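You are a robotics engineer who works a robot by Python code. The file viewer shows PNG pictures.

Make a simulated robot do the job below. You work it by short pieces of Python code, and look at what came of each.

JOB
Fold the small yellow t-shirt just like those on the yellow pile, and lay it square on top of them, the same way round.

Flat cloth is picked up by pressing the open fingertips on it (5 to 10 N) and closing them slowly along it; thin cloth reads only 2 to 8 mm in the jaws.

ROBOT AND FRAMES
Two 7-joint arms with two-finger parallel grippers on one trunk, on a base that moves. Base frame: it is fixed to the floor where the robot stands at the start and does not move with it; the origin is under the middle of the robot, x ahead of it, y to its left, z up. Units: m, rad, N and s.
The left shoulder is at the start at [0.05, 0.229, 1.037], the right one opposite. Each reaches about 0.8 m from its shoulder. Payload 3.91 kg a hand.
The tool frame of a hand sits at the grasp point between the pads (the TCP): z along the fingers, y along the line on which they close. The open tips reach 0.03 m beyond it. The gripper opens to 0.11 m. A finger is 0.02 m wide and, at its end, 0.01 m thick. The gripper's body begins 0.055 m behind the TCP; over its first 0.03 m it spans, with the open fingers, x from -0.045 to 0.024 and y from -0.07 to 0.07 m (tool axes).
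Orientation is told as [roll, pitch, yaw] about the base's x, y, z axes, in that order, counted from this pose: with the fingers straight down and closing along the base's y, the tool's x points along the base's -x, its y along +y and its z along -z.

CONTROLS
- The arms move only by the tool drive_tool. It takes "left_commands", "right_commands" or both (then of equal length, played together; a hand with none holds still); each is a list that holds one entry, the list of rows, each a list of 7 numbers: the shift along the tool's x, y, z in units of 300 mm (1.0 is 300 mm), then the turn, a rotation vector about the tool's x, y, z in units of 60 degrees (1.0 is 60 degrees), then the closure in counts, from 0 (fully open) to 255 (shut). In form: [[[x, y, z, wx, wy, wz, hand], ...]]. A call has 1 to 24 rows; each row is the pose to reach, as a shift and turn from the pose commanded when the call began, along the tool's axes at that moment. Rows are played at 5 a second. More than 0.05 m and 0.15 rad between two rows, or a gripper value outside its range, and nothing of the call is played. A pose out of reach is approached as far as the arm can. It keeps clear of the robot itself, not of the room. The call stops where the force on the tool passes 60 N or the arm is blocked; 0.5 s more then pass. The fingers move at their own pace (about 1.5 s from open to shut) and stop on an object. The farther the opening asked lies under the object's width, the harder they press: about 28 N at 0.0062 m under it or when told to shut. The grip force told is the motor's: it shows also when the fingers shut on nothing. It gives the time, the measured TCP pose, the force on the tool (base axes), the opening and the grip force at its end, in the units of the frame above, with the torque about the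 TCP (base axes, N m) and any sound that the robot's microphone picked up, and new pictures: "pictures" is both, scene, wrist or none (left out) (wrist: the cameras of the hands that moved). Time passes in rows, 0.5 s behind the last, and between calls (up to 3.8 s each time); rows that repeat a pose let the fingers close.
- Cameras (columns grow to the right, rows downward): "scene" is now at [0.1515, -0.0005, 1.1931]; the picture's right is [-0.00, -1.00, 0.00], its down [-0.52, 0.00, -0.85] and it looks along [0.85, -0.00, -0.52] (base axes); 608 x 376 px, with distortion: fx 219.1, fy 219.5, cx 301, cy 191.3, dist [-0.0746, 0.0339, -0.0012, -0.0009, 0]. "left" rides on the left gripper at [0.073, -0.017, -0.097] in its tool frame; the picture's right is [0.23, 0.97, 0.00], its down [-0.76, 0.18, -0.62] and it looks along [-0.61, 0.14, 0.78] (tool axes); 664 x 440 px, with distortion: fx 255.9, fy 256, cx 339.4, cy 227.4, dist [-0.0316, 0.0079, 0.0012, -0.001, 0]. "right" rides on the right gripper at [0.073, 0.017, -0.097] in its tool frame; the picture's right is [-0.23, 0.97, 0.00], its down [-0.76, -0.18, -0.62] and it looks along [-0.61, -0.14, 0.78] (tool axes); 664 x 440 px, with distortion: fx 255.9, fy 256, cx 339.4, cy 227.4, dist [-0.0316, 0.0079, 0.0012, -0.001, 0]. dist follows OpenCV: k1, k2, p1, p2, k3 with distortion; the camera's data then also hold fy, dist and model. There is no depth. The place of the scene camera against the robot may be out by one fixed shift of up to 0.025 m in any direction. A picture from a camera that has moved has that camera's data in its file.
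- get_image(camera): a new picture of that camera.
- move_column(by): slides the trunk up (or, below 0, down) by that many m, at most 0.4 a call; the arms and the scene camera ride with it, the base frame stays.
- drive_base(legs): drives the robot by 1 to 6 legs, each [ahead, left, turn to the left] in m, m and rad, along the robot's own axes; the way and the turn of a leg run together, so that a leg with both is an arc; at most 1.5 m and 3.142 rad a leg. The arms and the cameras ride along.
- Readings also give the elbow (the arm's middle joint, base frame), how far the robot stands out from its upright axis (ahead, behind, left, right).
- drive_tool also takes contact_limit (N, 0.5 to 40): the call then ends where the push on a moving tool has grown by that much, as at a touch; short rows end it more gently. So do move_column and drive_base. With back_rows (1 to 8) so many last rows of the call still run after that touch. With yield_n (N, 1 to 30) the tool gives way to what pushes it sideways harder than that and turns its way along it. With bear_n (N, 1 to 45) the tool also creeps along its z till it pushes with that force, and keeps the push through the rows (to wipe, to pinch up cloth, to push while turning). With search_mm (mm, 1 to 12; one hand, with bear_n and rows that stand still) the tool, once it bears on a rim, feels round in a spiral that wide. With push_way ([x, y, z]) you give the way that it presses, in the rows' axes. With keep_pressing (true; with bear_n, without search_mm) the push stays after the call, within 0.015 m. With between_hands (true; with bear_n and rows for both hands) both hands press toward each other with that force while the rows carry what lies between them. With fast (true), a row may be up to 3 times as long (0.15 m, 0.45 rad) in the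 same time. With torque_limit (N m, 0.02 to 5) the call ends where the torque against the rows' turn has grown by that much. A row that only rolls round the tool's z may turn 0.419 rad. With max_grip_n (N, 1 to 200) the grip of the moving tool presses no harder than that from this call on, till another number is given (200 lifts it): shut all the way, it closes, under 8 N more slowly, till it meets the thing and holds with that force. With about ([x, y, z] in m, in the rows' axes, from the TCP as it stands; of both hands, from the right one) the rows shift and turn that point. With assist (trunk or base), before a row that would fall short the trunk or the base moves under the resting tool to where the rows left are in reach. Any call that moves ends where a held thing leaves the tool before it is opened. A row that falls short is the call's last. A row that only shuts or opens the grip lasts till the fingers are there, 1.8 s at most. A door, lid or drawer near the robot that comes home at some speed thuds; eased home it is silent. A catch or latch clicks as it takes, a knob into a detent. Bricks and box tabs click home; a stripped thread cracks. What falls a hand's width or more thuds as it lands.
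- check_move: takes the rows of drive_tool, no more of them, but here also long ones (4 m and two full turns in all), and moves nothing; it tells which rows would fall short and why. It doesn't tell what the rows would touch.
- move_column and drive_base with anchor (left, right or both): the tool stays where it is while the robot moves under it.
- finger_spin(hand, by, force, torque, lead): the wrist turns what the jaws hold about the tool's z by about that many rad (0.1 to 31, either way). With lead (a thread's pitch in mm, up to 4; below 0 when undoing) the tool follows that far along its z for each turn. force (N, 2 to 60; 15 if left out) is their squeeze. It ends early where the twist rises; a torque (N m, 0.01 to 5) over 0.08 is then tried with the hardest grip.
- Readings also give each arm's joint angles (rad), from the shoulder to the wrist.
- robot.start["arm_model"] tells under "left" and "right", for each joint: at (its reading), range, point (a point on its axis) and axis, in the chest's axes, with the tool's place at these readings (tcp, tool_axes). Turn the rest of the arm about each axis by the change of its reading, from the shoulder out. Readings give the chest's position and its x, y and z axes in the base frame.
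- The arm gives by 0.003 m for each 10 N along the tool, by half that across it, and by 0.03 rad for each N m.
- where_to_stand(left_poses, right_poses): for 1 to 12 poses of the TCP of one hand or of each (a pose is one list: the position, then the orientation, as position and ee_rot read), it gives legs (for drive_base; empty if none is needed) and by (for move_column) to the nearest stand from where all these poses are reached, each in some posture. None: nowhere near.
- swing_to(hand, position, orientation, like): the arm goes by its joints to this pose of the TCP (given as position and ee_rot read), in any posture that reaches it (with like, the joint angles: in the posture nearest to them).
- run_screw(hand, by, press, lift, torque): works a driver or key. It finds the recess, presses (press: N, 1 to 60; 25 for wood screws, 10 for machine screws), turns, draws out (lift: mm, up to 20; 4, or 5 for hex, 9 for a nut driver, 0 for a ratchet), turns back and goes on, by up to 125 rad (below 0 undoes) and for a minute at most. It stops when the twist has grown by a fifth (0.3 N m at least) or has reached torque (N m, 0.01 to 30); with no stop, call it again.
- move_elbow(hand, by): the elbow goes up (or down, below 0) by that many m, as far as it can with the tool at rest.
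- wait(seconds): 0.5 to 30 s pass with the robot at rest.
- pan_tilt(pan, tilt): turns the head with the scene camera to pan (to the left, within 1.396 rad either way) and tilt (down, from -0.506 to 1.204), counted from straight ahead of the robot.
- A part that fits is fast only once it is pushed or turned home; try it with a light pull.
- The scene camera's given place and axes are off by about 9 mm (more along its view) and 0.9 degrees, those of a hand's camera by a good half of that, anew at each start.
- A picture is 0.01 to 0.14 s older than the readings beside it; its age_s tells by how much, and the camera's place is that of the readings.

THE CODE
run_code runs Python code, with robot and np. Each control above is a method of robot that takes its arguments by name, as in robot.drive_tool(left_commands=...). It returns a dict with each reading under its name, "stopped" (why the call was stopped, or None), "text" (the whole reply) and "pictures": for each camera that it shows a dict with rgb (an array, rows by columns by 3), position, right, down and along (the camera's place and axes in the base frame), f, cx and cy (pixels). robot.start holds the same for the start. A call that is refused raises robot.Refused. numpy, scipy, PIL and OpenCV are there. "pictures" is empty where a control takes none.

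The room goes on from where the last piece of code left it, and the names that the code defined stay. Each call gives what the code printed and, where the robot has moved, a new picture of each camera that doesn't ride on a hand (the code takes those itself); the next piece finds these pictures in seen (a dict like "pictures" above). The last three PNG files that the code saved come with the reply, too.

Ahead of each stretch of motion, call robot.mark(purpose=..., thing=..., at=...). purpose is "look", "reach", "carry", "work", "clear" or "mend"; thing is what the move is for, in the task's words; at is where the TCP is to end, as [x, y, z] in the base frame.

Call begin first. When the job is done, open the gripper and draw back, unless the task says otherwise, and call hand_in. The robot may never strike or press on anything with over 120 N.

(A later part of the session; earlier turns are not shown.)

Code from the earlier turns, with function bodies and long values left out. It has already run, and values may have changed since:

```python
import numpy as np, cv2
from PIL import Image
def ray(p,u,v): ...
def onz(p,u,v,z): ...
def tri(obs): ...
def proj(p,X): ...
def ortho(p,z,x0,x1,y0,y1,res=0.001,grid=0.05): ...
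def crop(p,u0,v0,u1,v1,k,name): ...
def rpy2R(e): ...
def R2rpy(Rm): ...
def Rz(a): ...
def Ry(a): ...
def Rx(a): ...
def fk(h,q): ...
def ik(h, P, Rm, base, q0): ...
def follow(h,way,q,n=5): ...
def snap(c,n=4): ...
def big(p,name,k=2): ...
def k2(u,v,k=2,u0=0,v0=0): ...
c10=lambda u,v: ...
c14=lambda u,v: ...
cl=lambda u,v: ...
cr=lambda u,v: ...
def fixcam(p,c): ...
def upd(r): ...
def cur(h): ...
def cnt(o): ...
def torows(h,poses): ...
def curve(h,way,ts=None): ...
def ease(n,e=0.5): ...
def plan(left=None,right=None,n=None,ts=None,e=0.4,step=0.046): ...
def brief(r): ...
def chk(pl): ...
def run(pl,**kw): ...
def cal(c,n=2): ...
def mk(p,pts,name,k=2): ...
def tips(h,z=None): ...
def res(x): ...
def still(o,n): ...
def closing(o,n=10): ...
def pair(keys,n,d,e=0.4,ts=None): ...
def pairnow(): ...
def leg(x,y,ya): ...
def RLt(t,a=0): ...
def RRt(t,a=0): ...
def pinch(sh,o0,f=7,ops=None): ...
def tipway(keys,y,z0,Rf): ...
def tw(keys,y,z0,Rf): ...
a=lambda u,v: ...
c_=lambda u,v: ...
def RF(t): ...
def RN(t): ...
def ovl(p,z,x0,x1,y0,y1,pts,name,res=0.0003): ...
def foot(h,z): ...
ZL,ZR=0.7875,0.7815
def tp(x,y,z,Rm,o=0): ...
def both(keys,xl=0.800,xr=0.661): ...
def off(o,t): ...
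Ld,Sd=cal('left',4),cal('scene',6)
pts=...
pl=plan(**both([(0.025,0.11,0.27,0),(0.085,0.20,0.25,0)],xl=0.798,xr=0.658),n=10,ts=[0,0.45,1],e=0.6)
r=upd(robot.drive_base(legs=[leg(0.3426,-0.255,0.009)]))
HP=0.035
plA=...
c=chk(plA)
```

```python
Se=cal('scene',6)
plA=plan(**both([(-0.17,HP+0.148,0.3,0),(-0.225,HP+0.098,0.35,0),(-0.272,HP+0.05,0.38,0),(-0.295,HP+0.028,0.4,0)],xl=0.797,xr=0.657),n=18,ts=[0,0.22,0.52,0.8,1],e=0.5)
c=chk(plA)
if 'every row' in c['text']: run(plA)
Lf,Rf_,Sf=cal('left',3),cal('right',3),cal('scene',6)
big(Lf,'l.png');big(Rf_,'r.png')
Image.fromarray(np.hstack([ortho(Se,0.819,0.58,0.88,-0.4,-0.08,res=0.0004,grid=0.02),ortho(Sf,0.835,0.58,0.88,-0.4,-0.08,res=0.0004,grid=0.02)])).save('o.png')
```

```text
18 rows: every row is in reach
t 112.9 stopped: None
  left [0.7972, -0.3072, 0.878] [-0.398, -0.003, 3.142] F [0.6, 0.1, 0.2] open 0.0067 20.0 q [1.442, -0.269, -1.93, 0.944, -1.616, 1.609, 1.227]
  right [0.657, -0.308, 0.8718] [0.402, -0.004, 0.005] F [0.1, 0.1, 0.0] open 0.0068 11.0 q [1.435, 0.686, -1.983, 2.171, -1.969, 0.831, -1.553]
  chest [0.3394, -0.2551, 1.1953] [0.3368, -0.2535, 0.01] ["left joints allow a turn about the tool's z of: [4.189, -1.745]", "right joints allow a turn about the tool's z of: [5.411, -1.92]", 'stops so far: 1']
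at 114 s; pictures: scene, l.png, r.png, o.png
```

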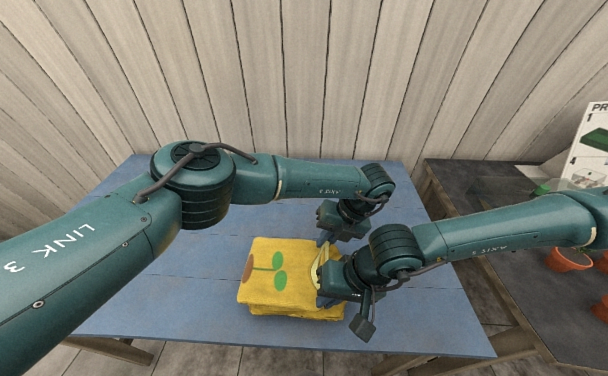

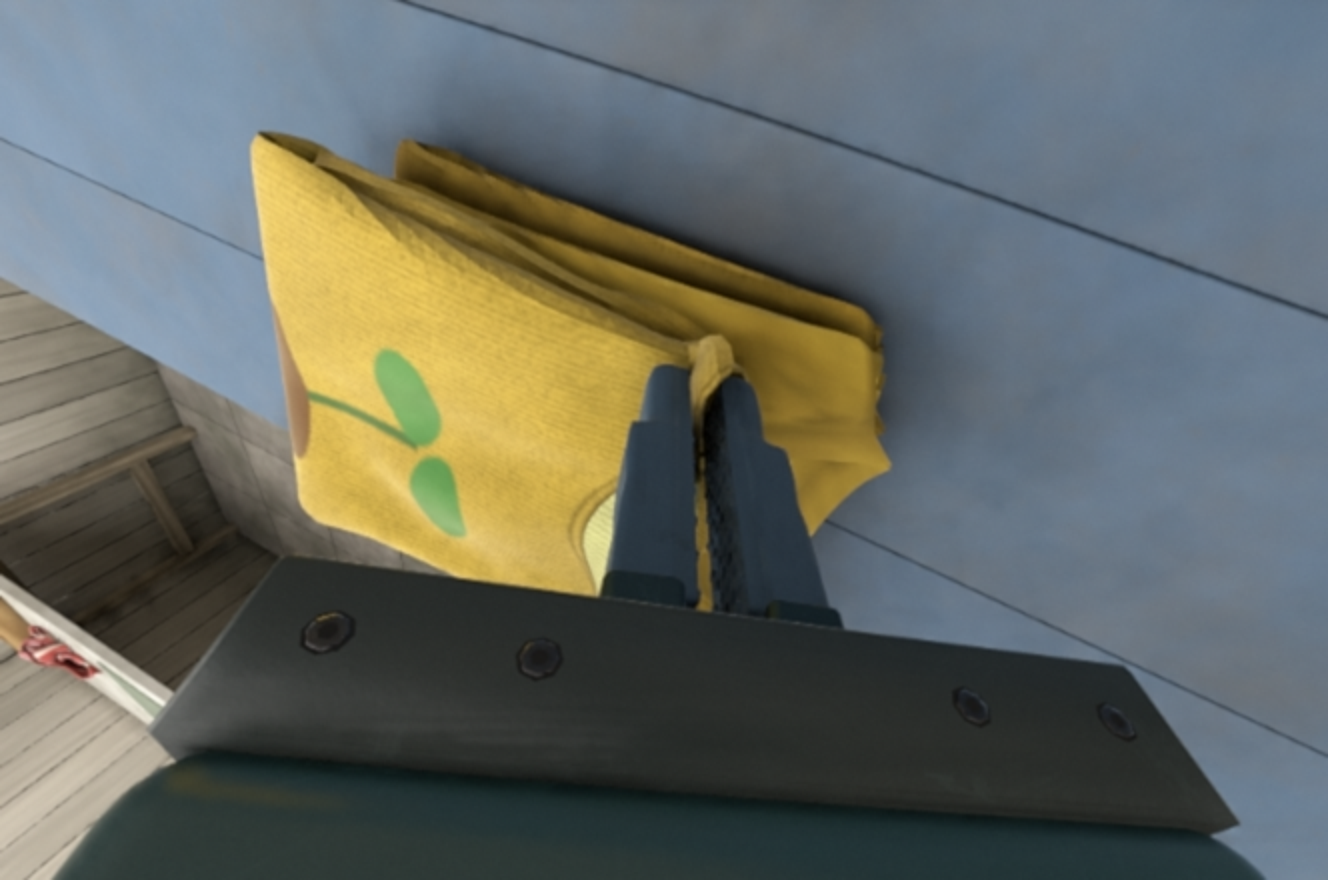

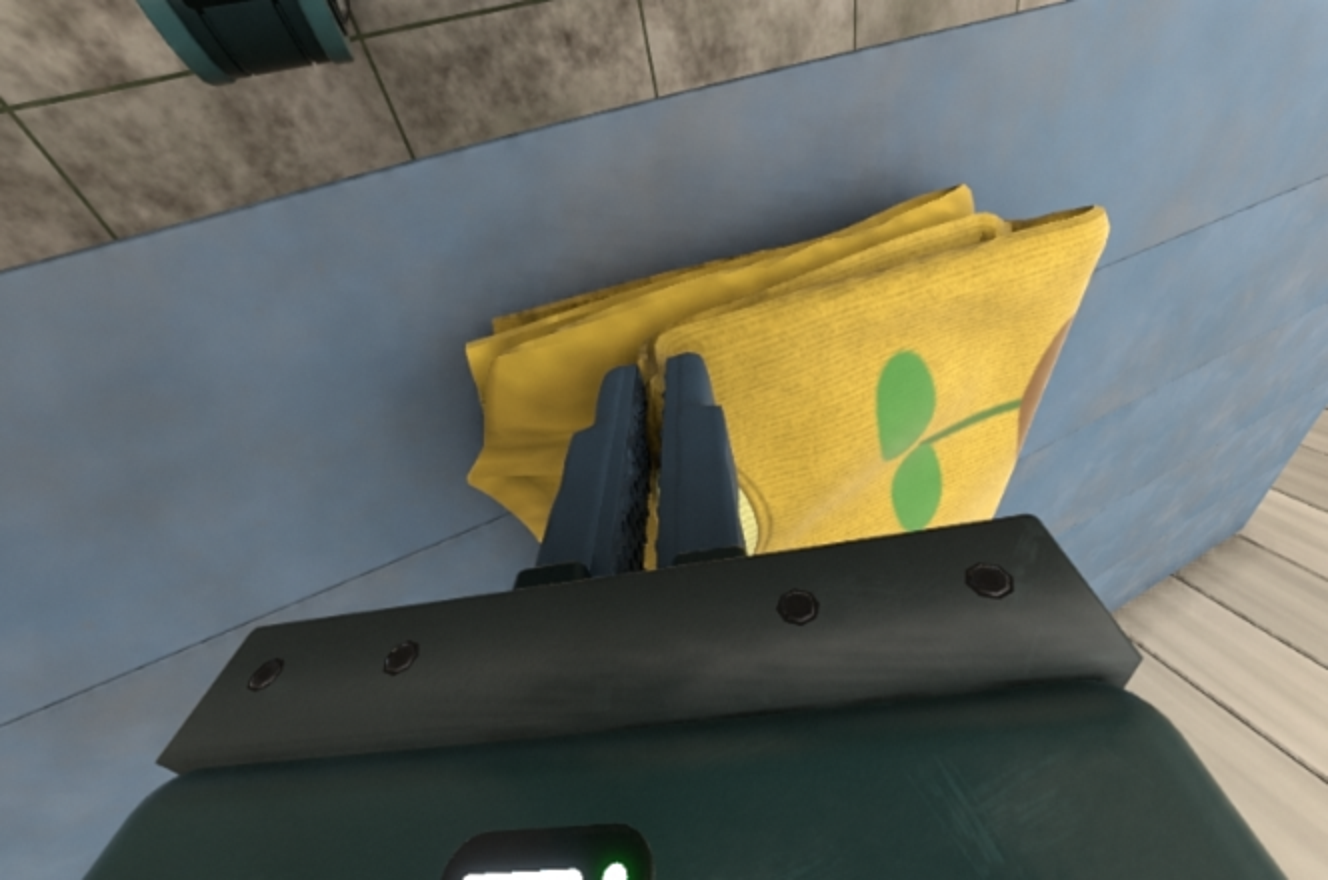

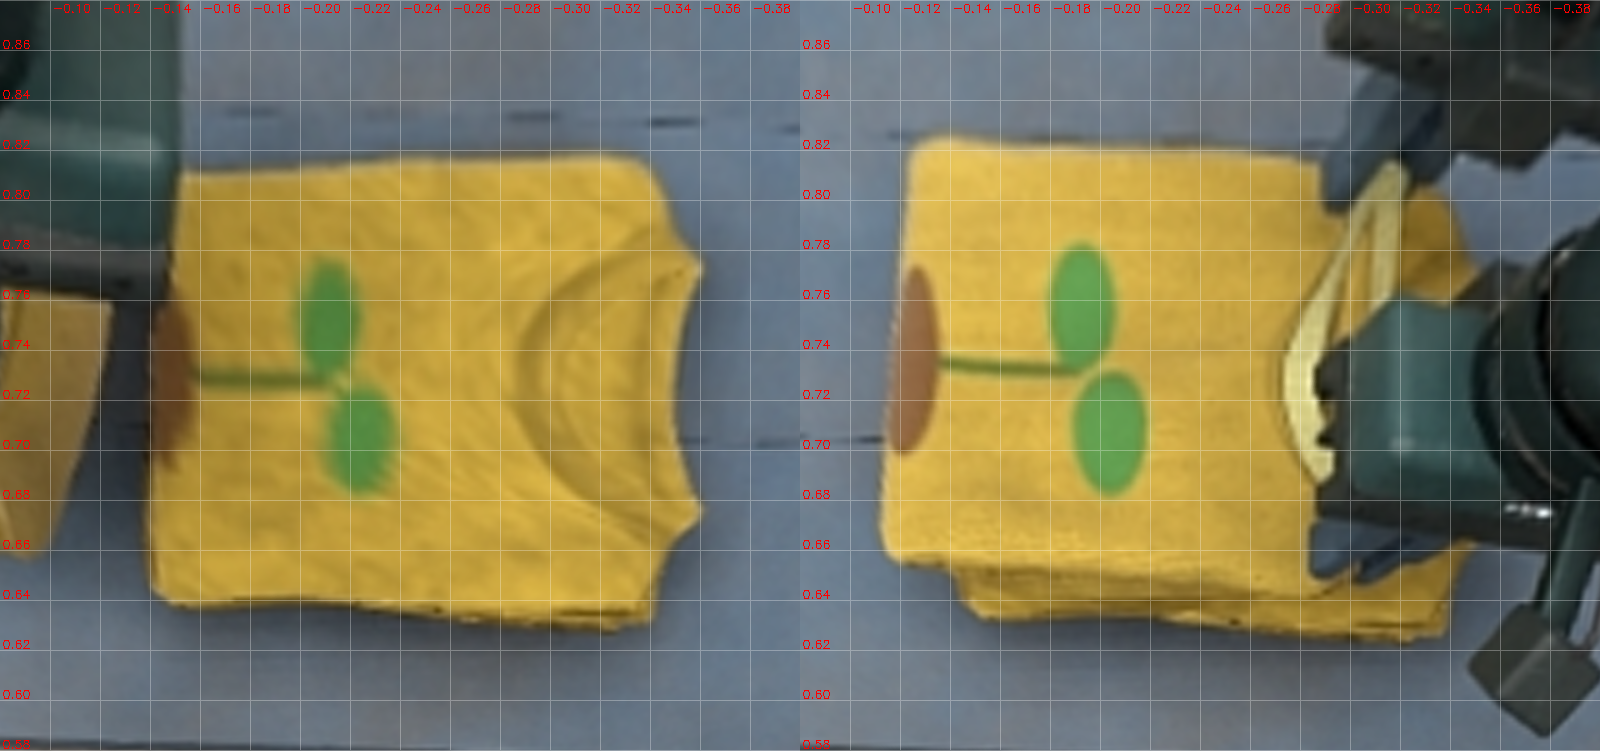

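```python
def both2(keys,dy=-0.007,xl=0.796,xr=0.655):
    return dict(left=[tp(xl,y,ZL+h,RF(t),o) for y,h,t,o in keys],right=[tp(xr,y+dy,ZR+h,RN(t),o) for y,h,t,o in keys])
for t in (0.4,0.35,0.3):
    pl=plan(**both2([(-0.312,HP+0.018,t,0)]),n=6,e=0.7)
    c=chk(pl)
    if 'every row' in c['text']: run(pl);break
Lf,Rf_,Sf=cal('left',3),cal('right',3),cal('scene',6)
big(Lf,'l.png');big(Rf_,'r.png')
Image.fromarray(np.hstack([ortho(Se,0.819,0.58,0.88,-0.4,-0.08,res=0.0004,grid=0.02),ortho(Sf,0.838,0.58,0.88,-0.4,-0.08,res=0.0004,grid=0.02)])).save('o.png')
```

```text
6 rows: every row is in reach
t 119.9 stopped: None
  left [0.796, -0.3237, 0.8688] [-0.408, 0.005, -3.14] F [0.7, 0.5, 2.0] open 0.0068 20.7 q [1.405, -0.344, -1.946, 0.834, -1.627, 1.607, 1.206]
  right [0.6547, -0.3297, 0.8625] [0.403, 0.005, -0.004] F [0.7, 0.8, 0.8] open 0.007 12.1 q [1.422, 0.759, -2.009, 2.182, -1.97, 0.803, -1.609]
  chest [0.3393, -0.255, 1.1953] [0.3368, -0.2535, 0.01] ["left joints allow a turn about the tool's z of: [4.189, -1.745]", "right joints allow a turn about the tool's z of: [4.887, -1.745]", 'stops so far: 1']
at 120 s; pictures: scene, l.png, r.png, o.png
```

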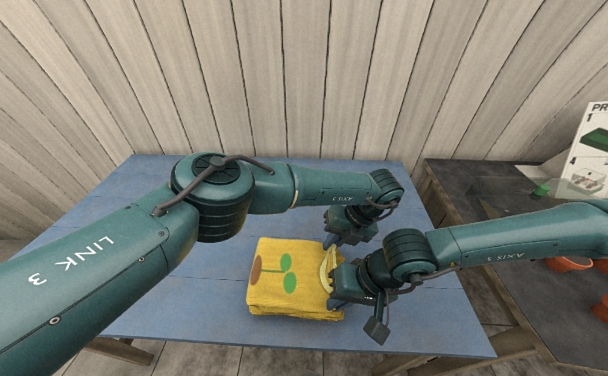

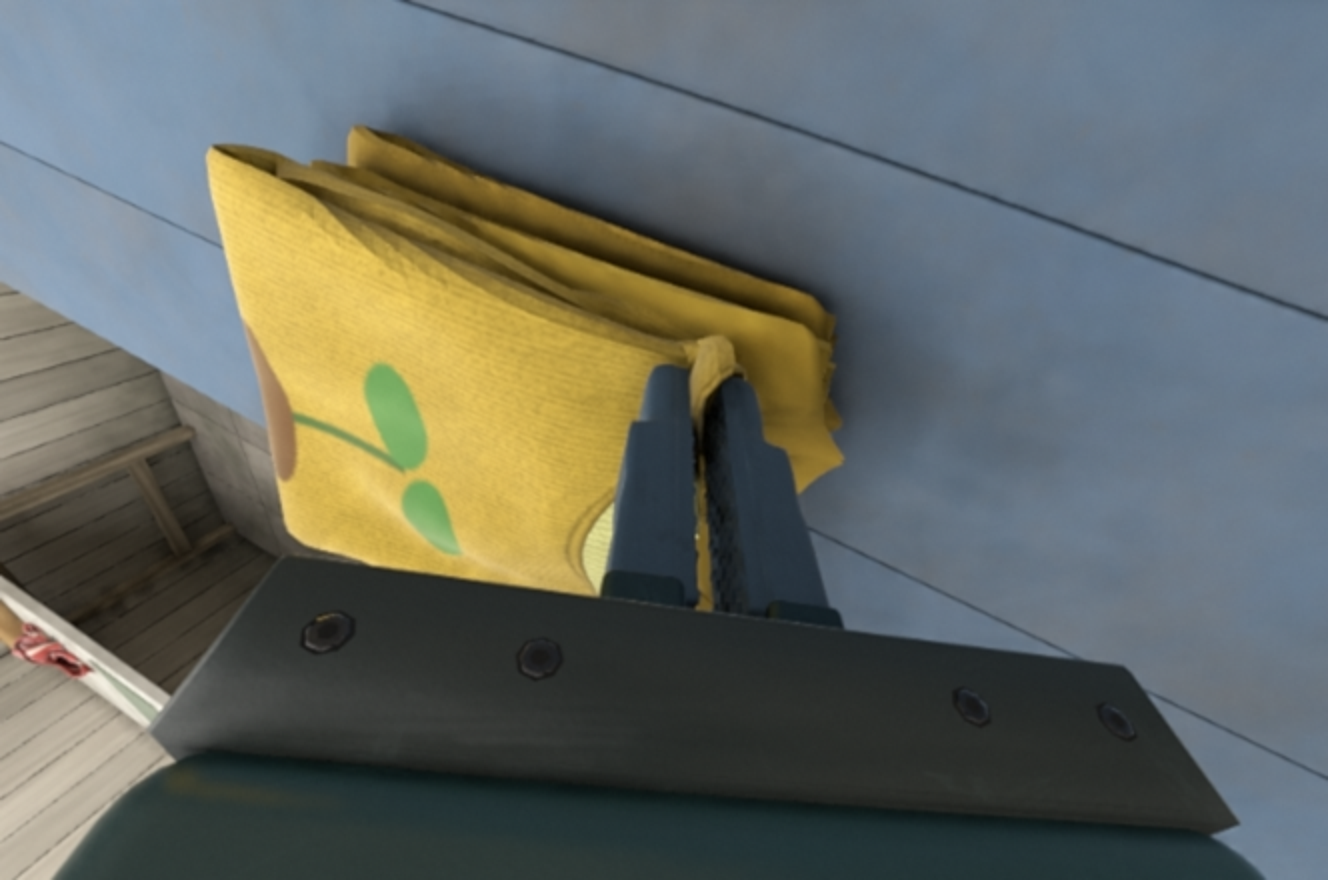

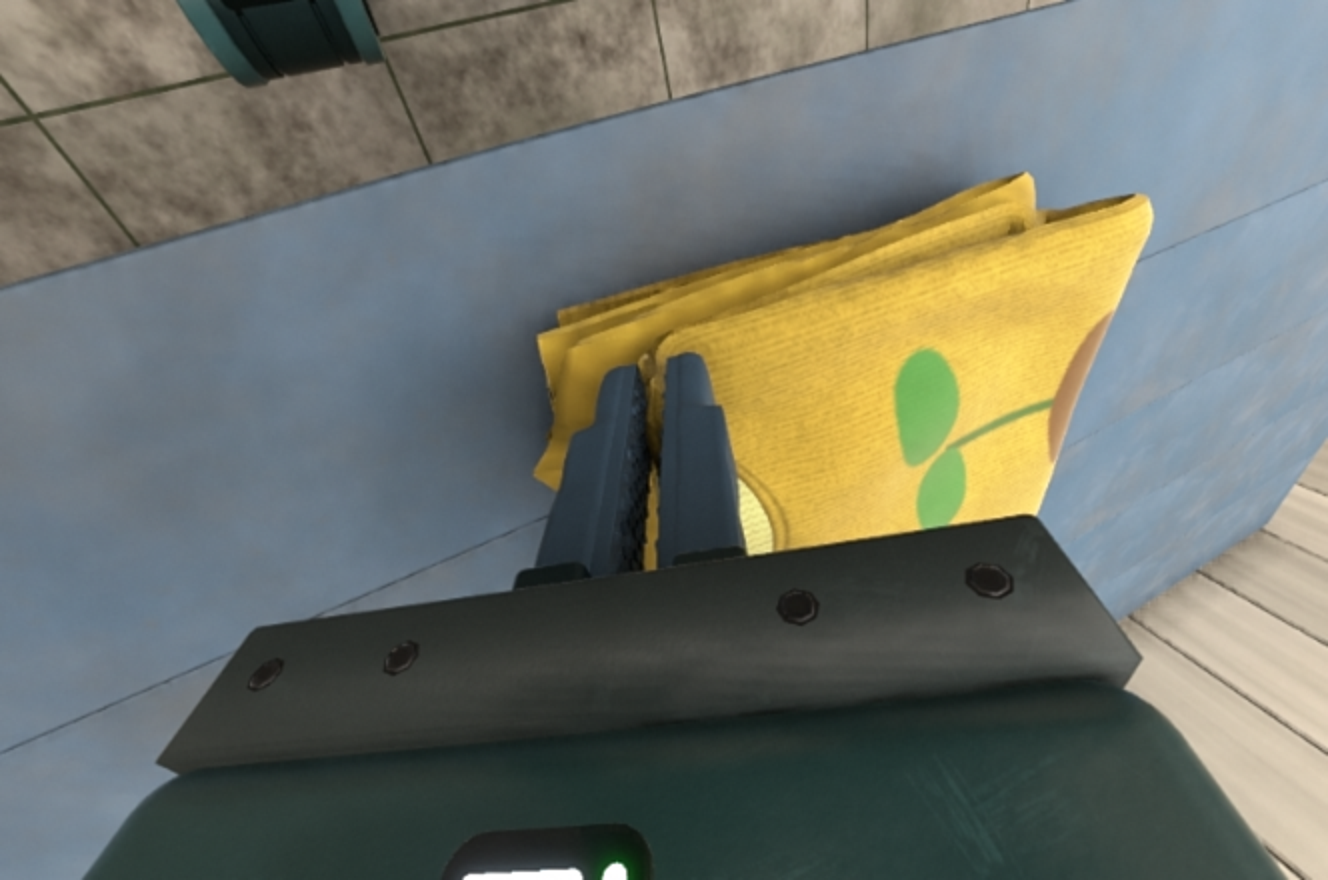

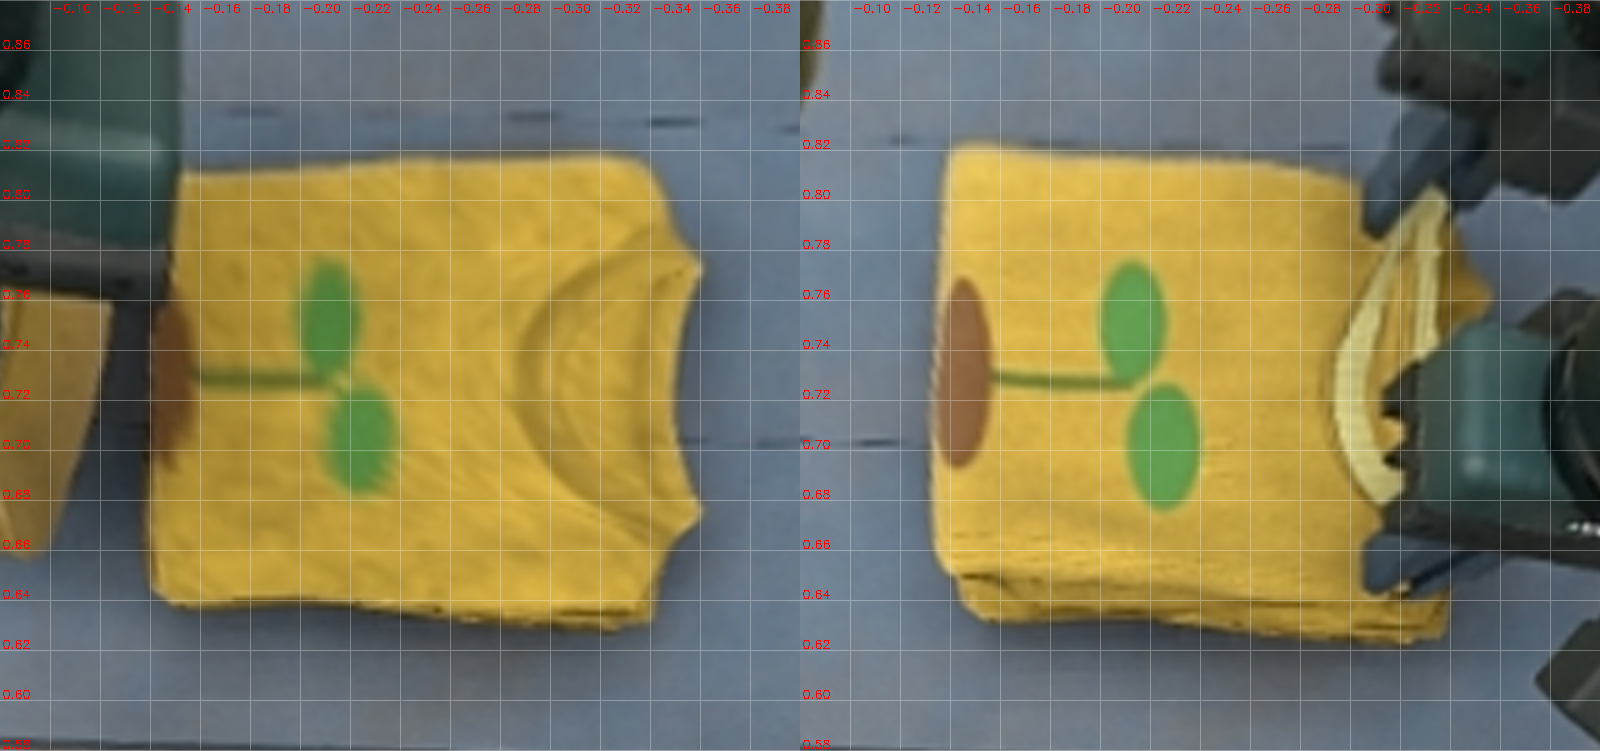

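```python
robot.mark(purpose="clear",thing="folded t-shirt on the pile",at=[0.796,-0.36,0.95])
keys=[(-0.315,0.022,0.37,0.018),(-0.323,0.024,0.33,0.03),(-0.333,0.025,0.27,0.03),(-0.345,0.025,0.2,0.03),(-0.357,0.026,0.13,0.03),(-0.365,0.036,0.08,0.032),(-0.367,0.06,0.04,0.04),(-0.365,0.09,0.0,0.055)]
pl=both2([(y,HP+h,t,o) for y,h,t,o in keys])
c=chk(pl)
if 'every row' in c['text']: run(pl)
Lf,Rf_,Sf=cal('left',3),cal('right',3),cal('scene',6)
big(Lf,'l.png');big(Rf_,'r.png')
Image.fromarray(np.hstack([ortho(Se,0.819,0.58,0.88,-0.4,-0.08,res=0.0004,grid=0.02),ortho(Sf,0.838,0.58,0.88,-0.4,-0.08,res=0.0004,grid=0.02)])).save('o.png')
```

```text
8 rows: every row is in reach
t 122.2 stopped: None
  left [0.7958, -0.3651, 0.9424] [0.007, 0.002, 3.136] F [0.2, -0.2, 0.1] open 0.0547 0.1 q [1.52, -0.14, -1.717, 1.148, -1.559, 1.415, 1.274]
  right [0.6546, -0.3722, 0.9365] [-0.003, -0.003, -0.002] F [-0.1, -0.2, -0.4] open 0.0544 0.1 q [1.702, 0.663, -1.97, 2.274, -1.703, 1.265, -1.517]
  chest [0.3394, -0.2552, 1.1947] [0.3368, -0.2535, 0.01] ["left joints allow a turn about the tool's z of: [4.189, -1.745]", "right joints allow a turn about the tool's z of: [4.538, -1.396]", 'stops so far: 1']
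at 122 s; pictures: scene, l.png, r.png, o.png
```

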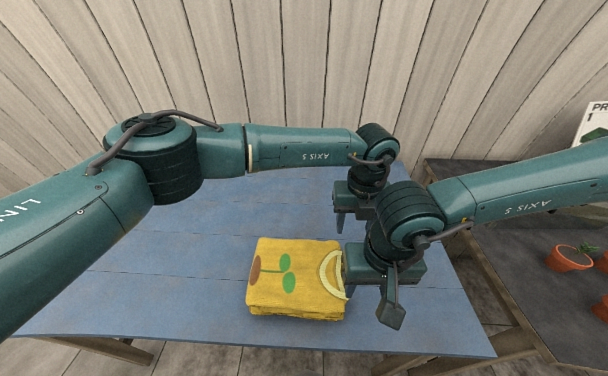

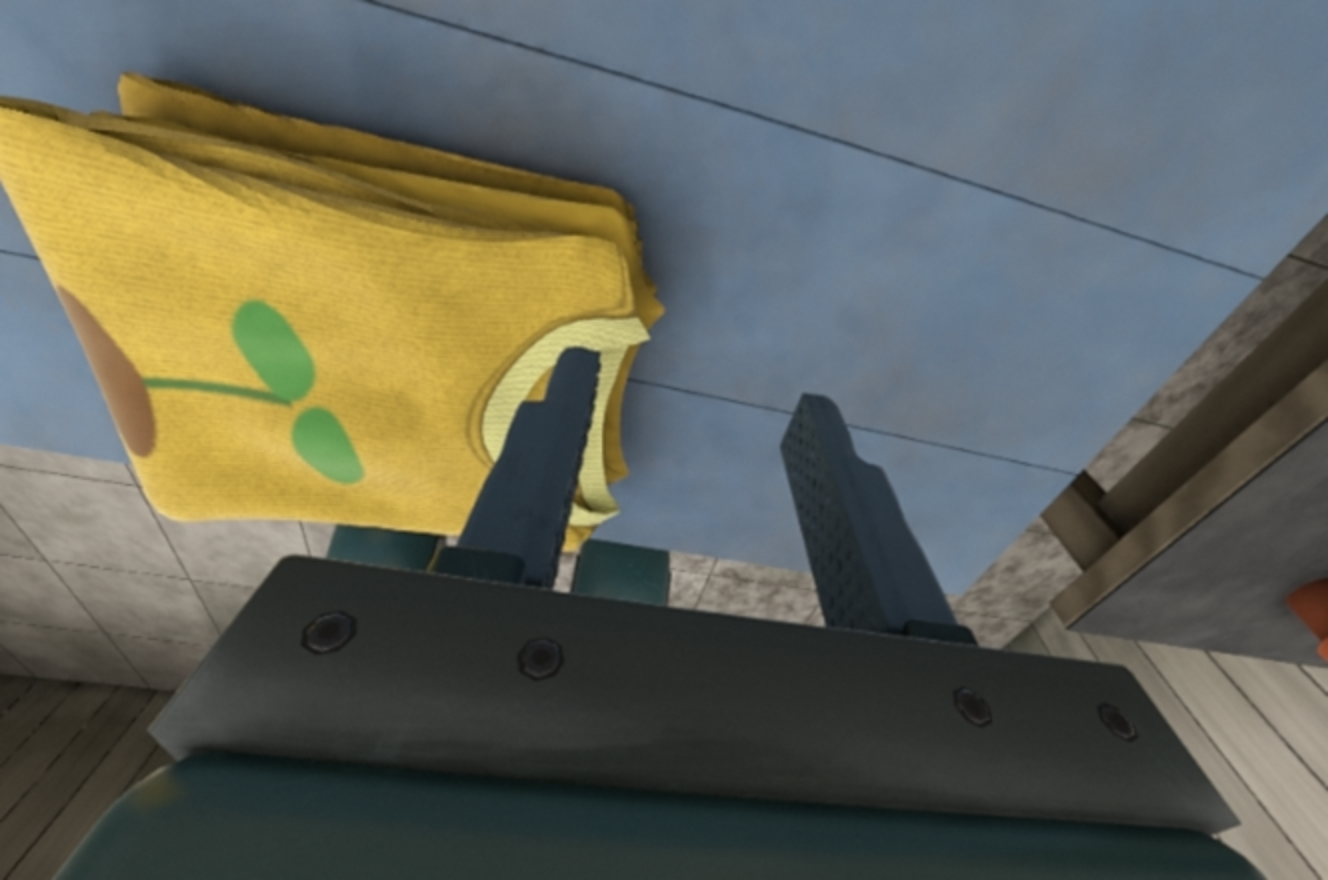

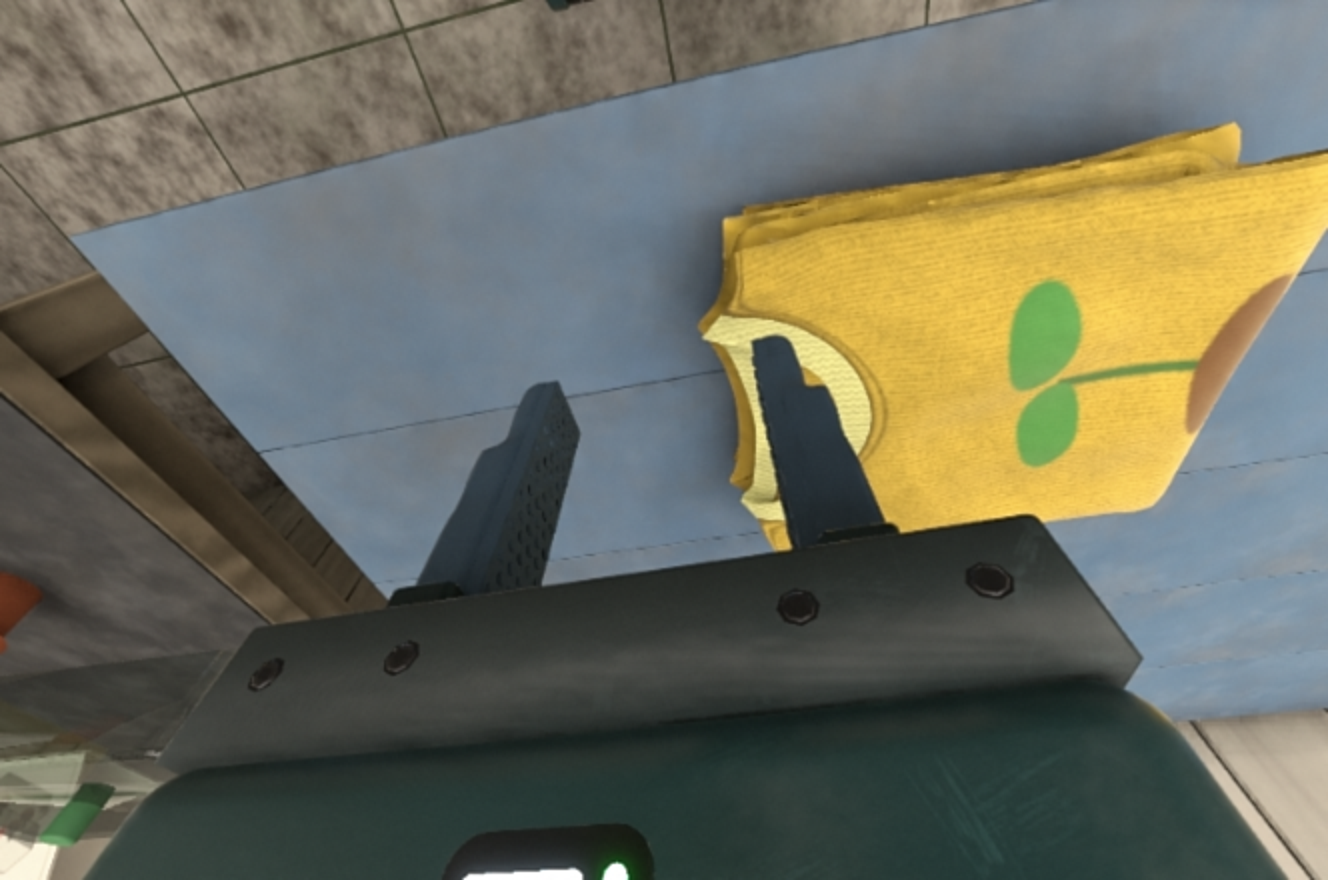

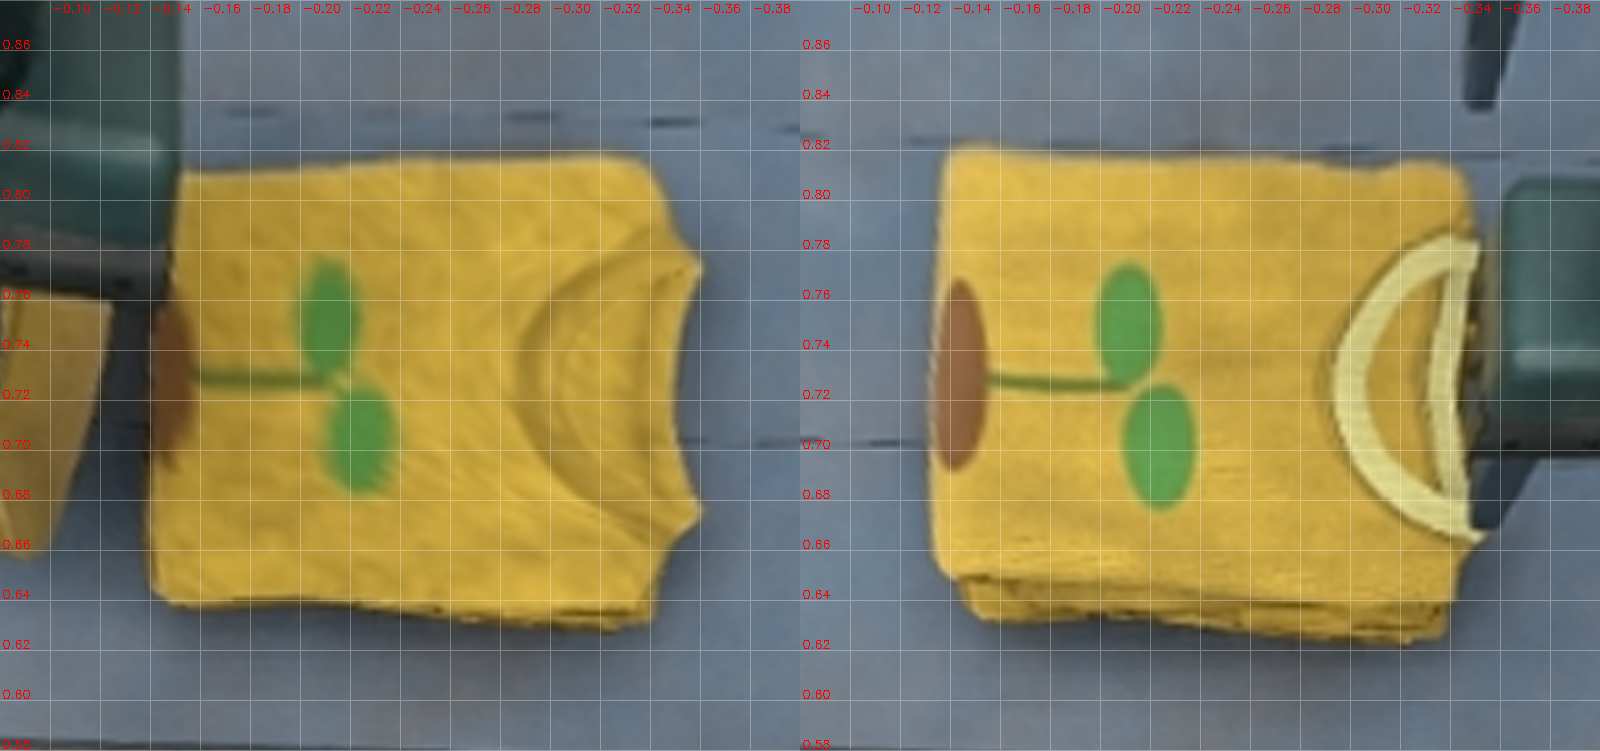

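```python
robot.mark(purpose="clear",thing="folded t-shirt on the pile",at=[0.78,-0.06,1.06])
pl=plan(left=[([0.80,-0.27,1.03],RF(0),0.09),([0.78,-0.06,1.06],RF(0),0.11)],right=[([0.66,-0.42,1.01],RN(0),0.09),([0.67,-0.46,1.06],RN(0),0.11)],ts=[0,0.45,1],n=10,e=0.5)
c=chk(pl)
if 'every row' in c['text']: run(pl)
Lg,Rg,Sg=cal('left',3),cal('right',3),cal('scene',8)
Image.fromarray(np.hstack([ortho(Se,0.819,0.58,0.88,-0.4,-0.08,res=0.0004,grid=0.02),ortho(Sg,0.838,0.58,0.88,-0.4,-0.08,res=0.0004,grid=0.02)])).save('o.png')
big(Lg,'l.png');big(Rg,'r.png')
```

```text
10 rows: every row is in reach
t 124.8 stopped: None
  left [0.7791, -0.0597, 1.06] [0.0, -0.003, -3.14] F [0.0, -0.3, 0.1] open 0.1076 0.2 q [1.751, 0.81, -1.62, 1.855, -1.428, 1.614, 1.035]
  right [0.6706, -0.4601, 1.0602] [0.002, 0.0, 0.004] F [0.4, -0.2, -0.3] open 0.1075 0.0 q [1.99, 1.035, -1.819, 2.304, -1.337, 1.515, -1.897]
  chest [0.3395, -0.2554, 1.1947] [0.3368, -0.2535, 0.01] ["left joints allow a turn about the tool's z of: [4.014, -1.92]", "right joints allow a turn about the tool's z of: [5.061, -1.047]", 'stops so far: 1']
at 125 s; pictures: scene, o.png, l.png, r.png
```

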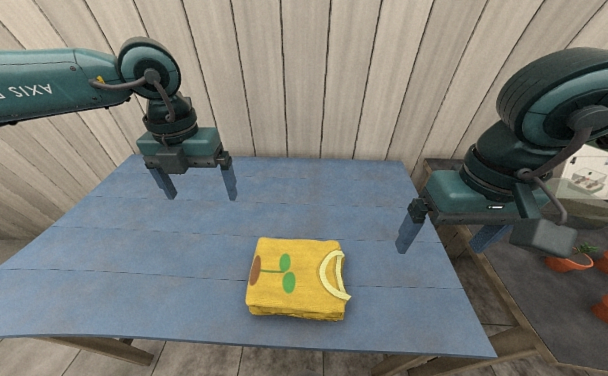

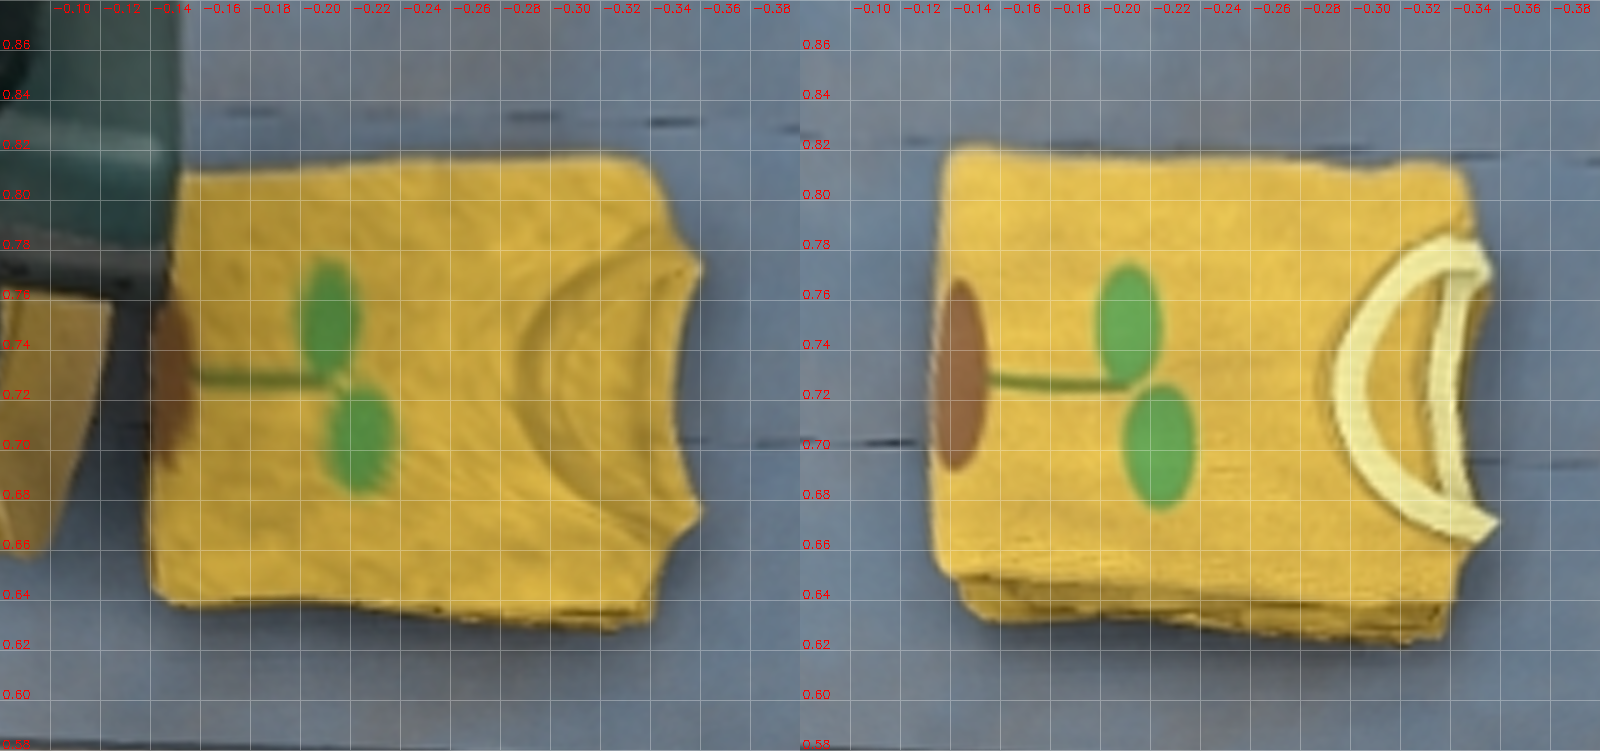

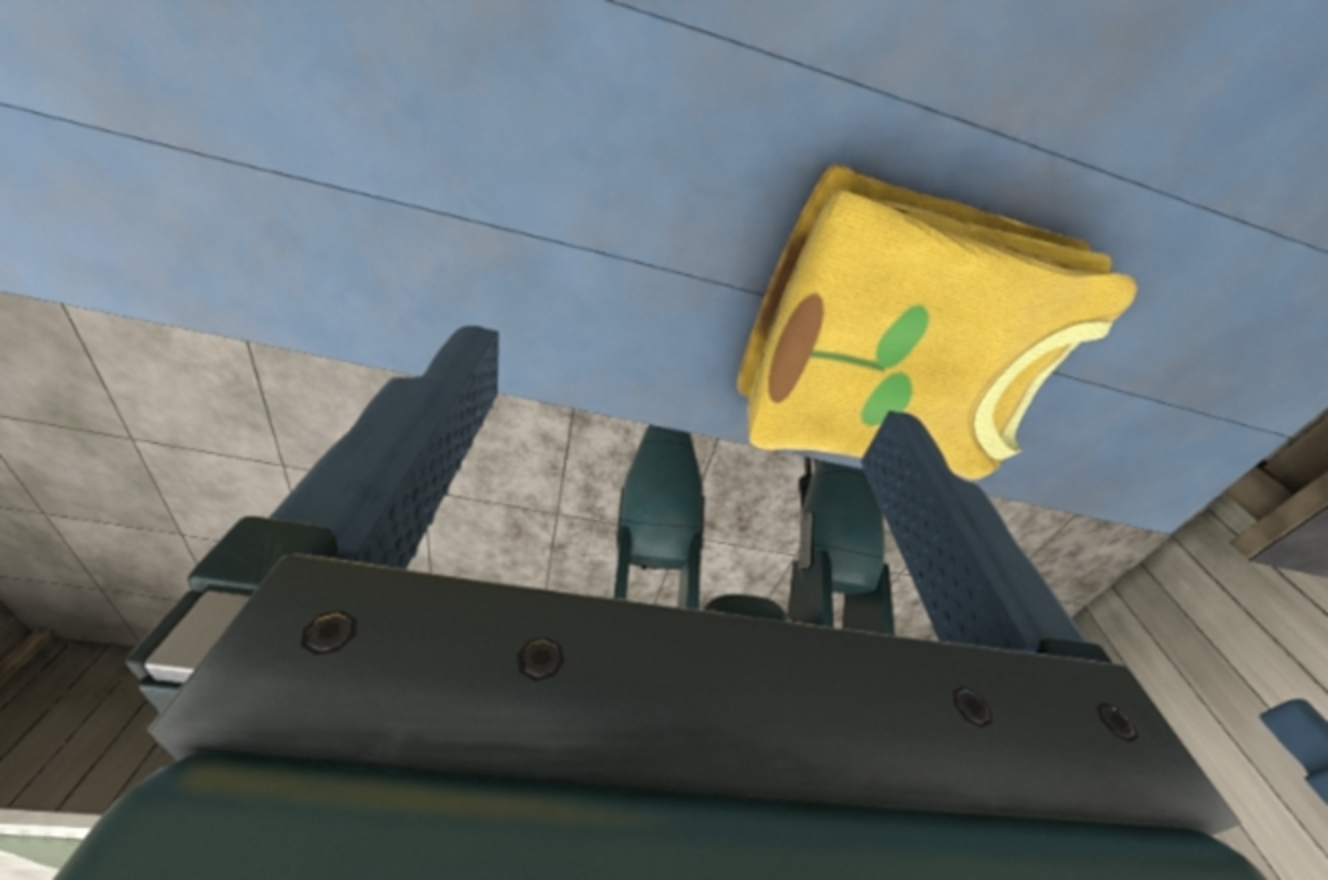

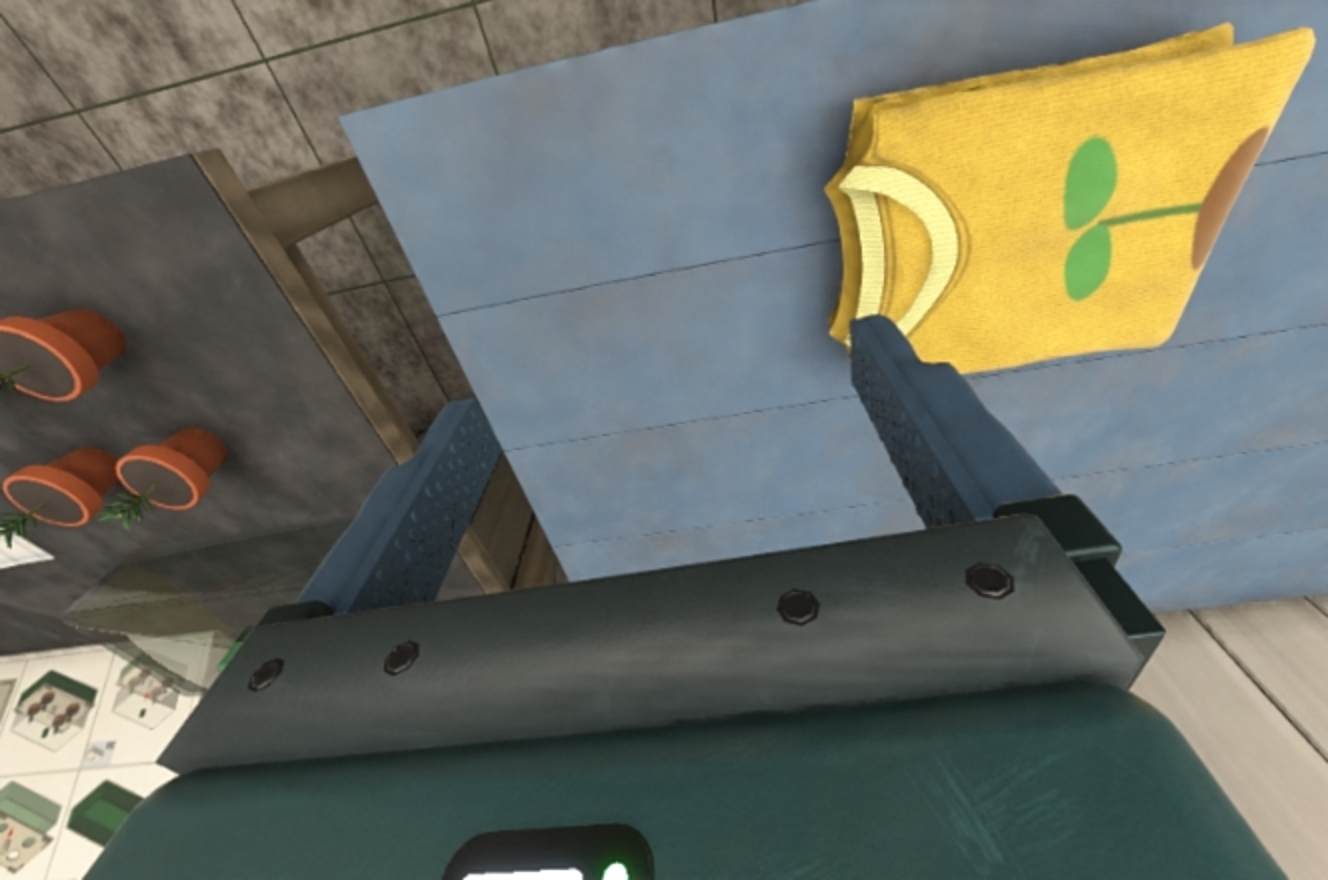

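Request:
hand_in()

```text
Handed in.
```

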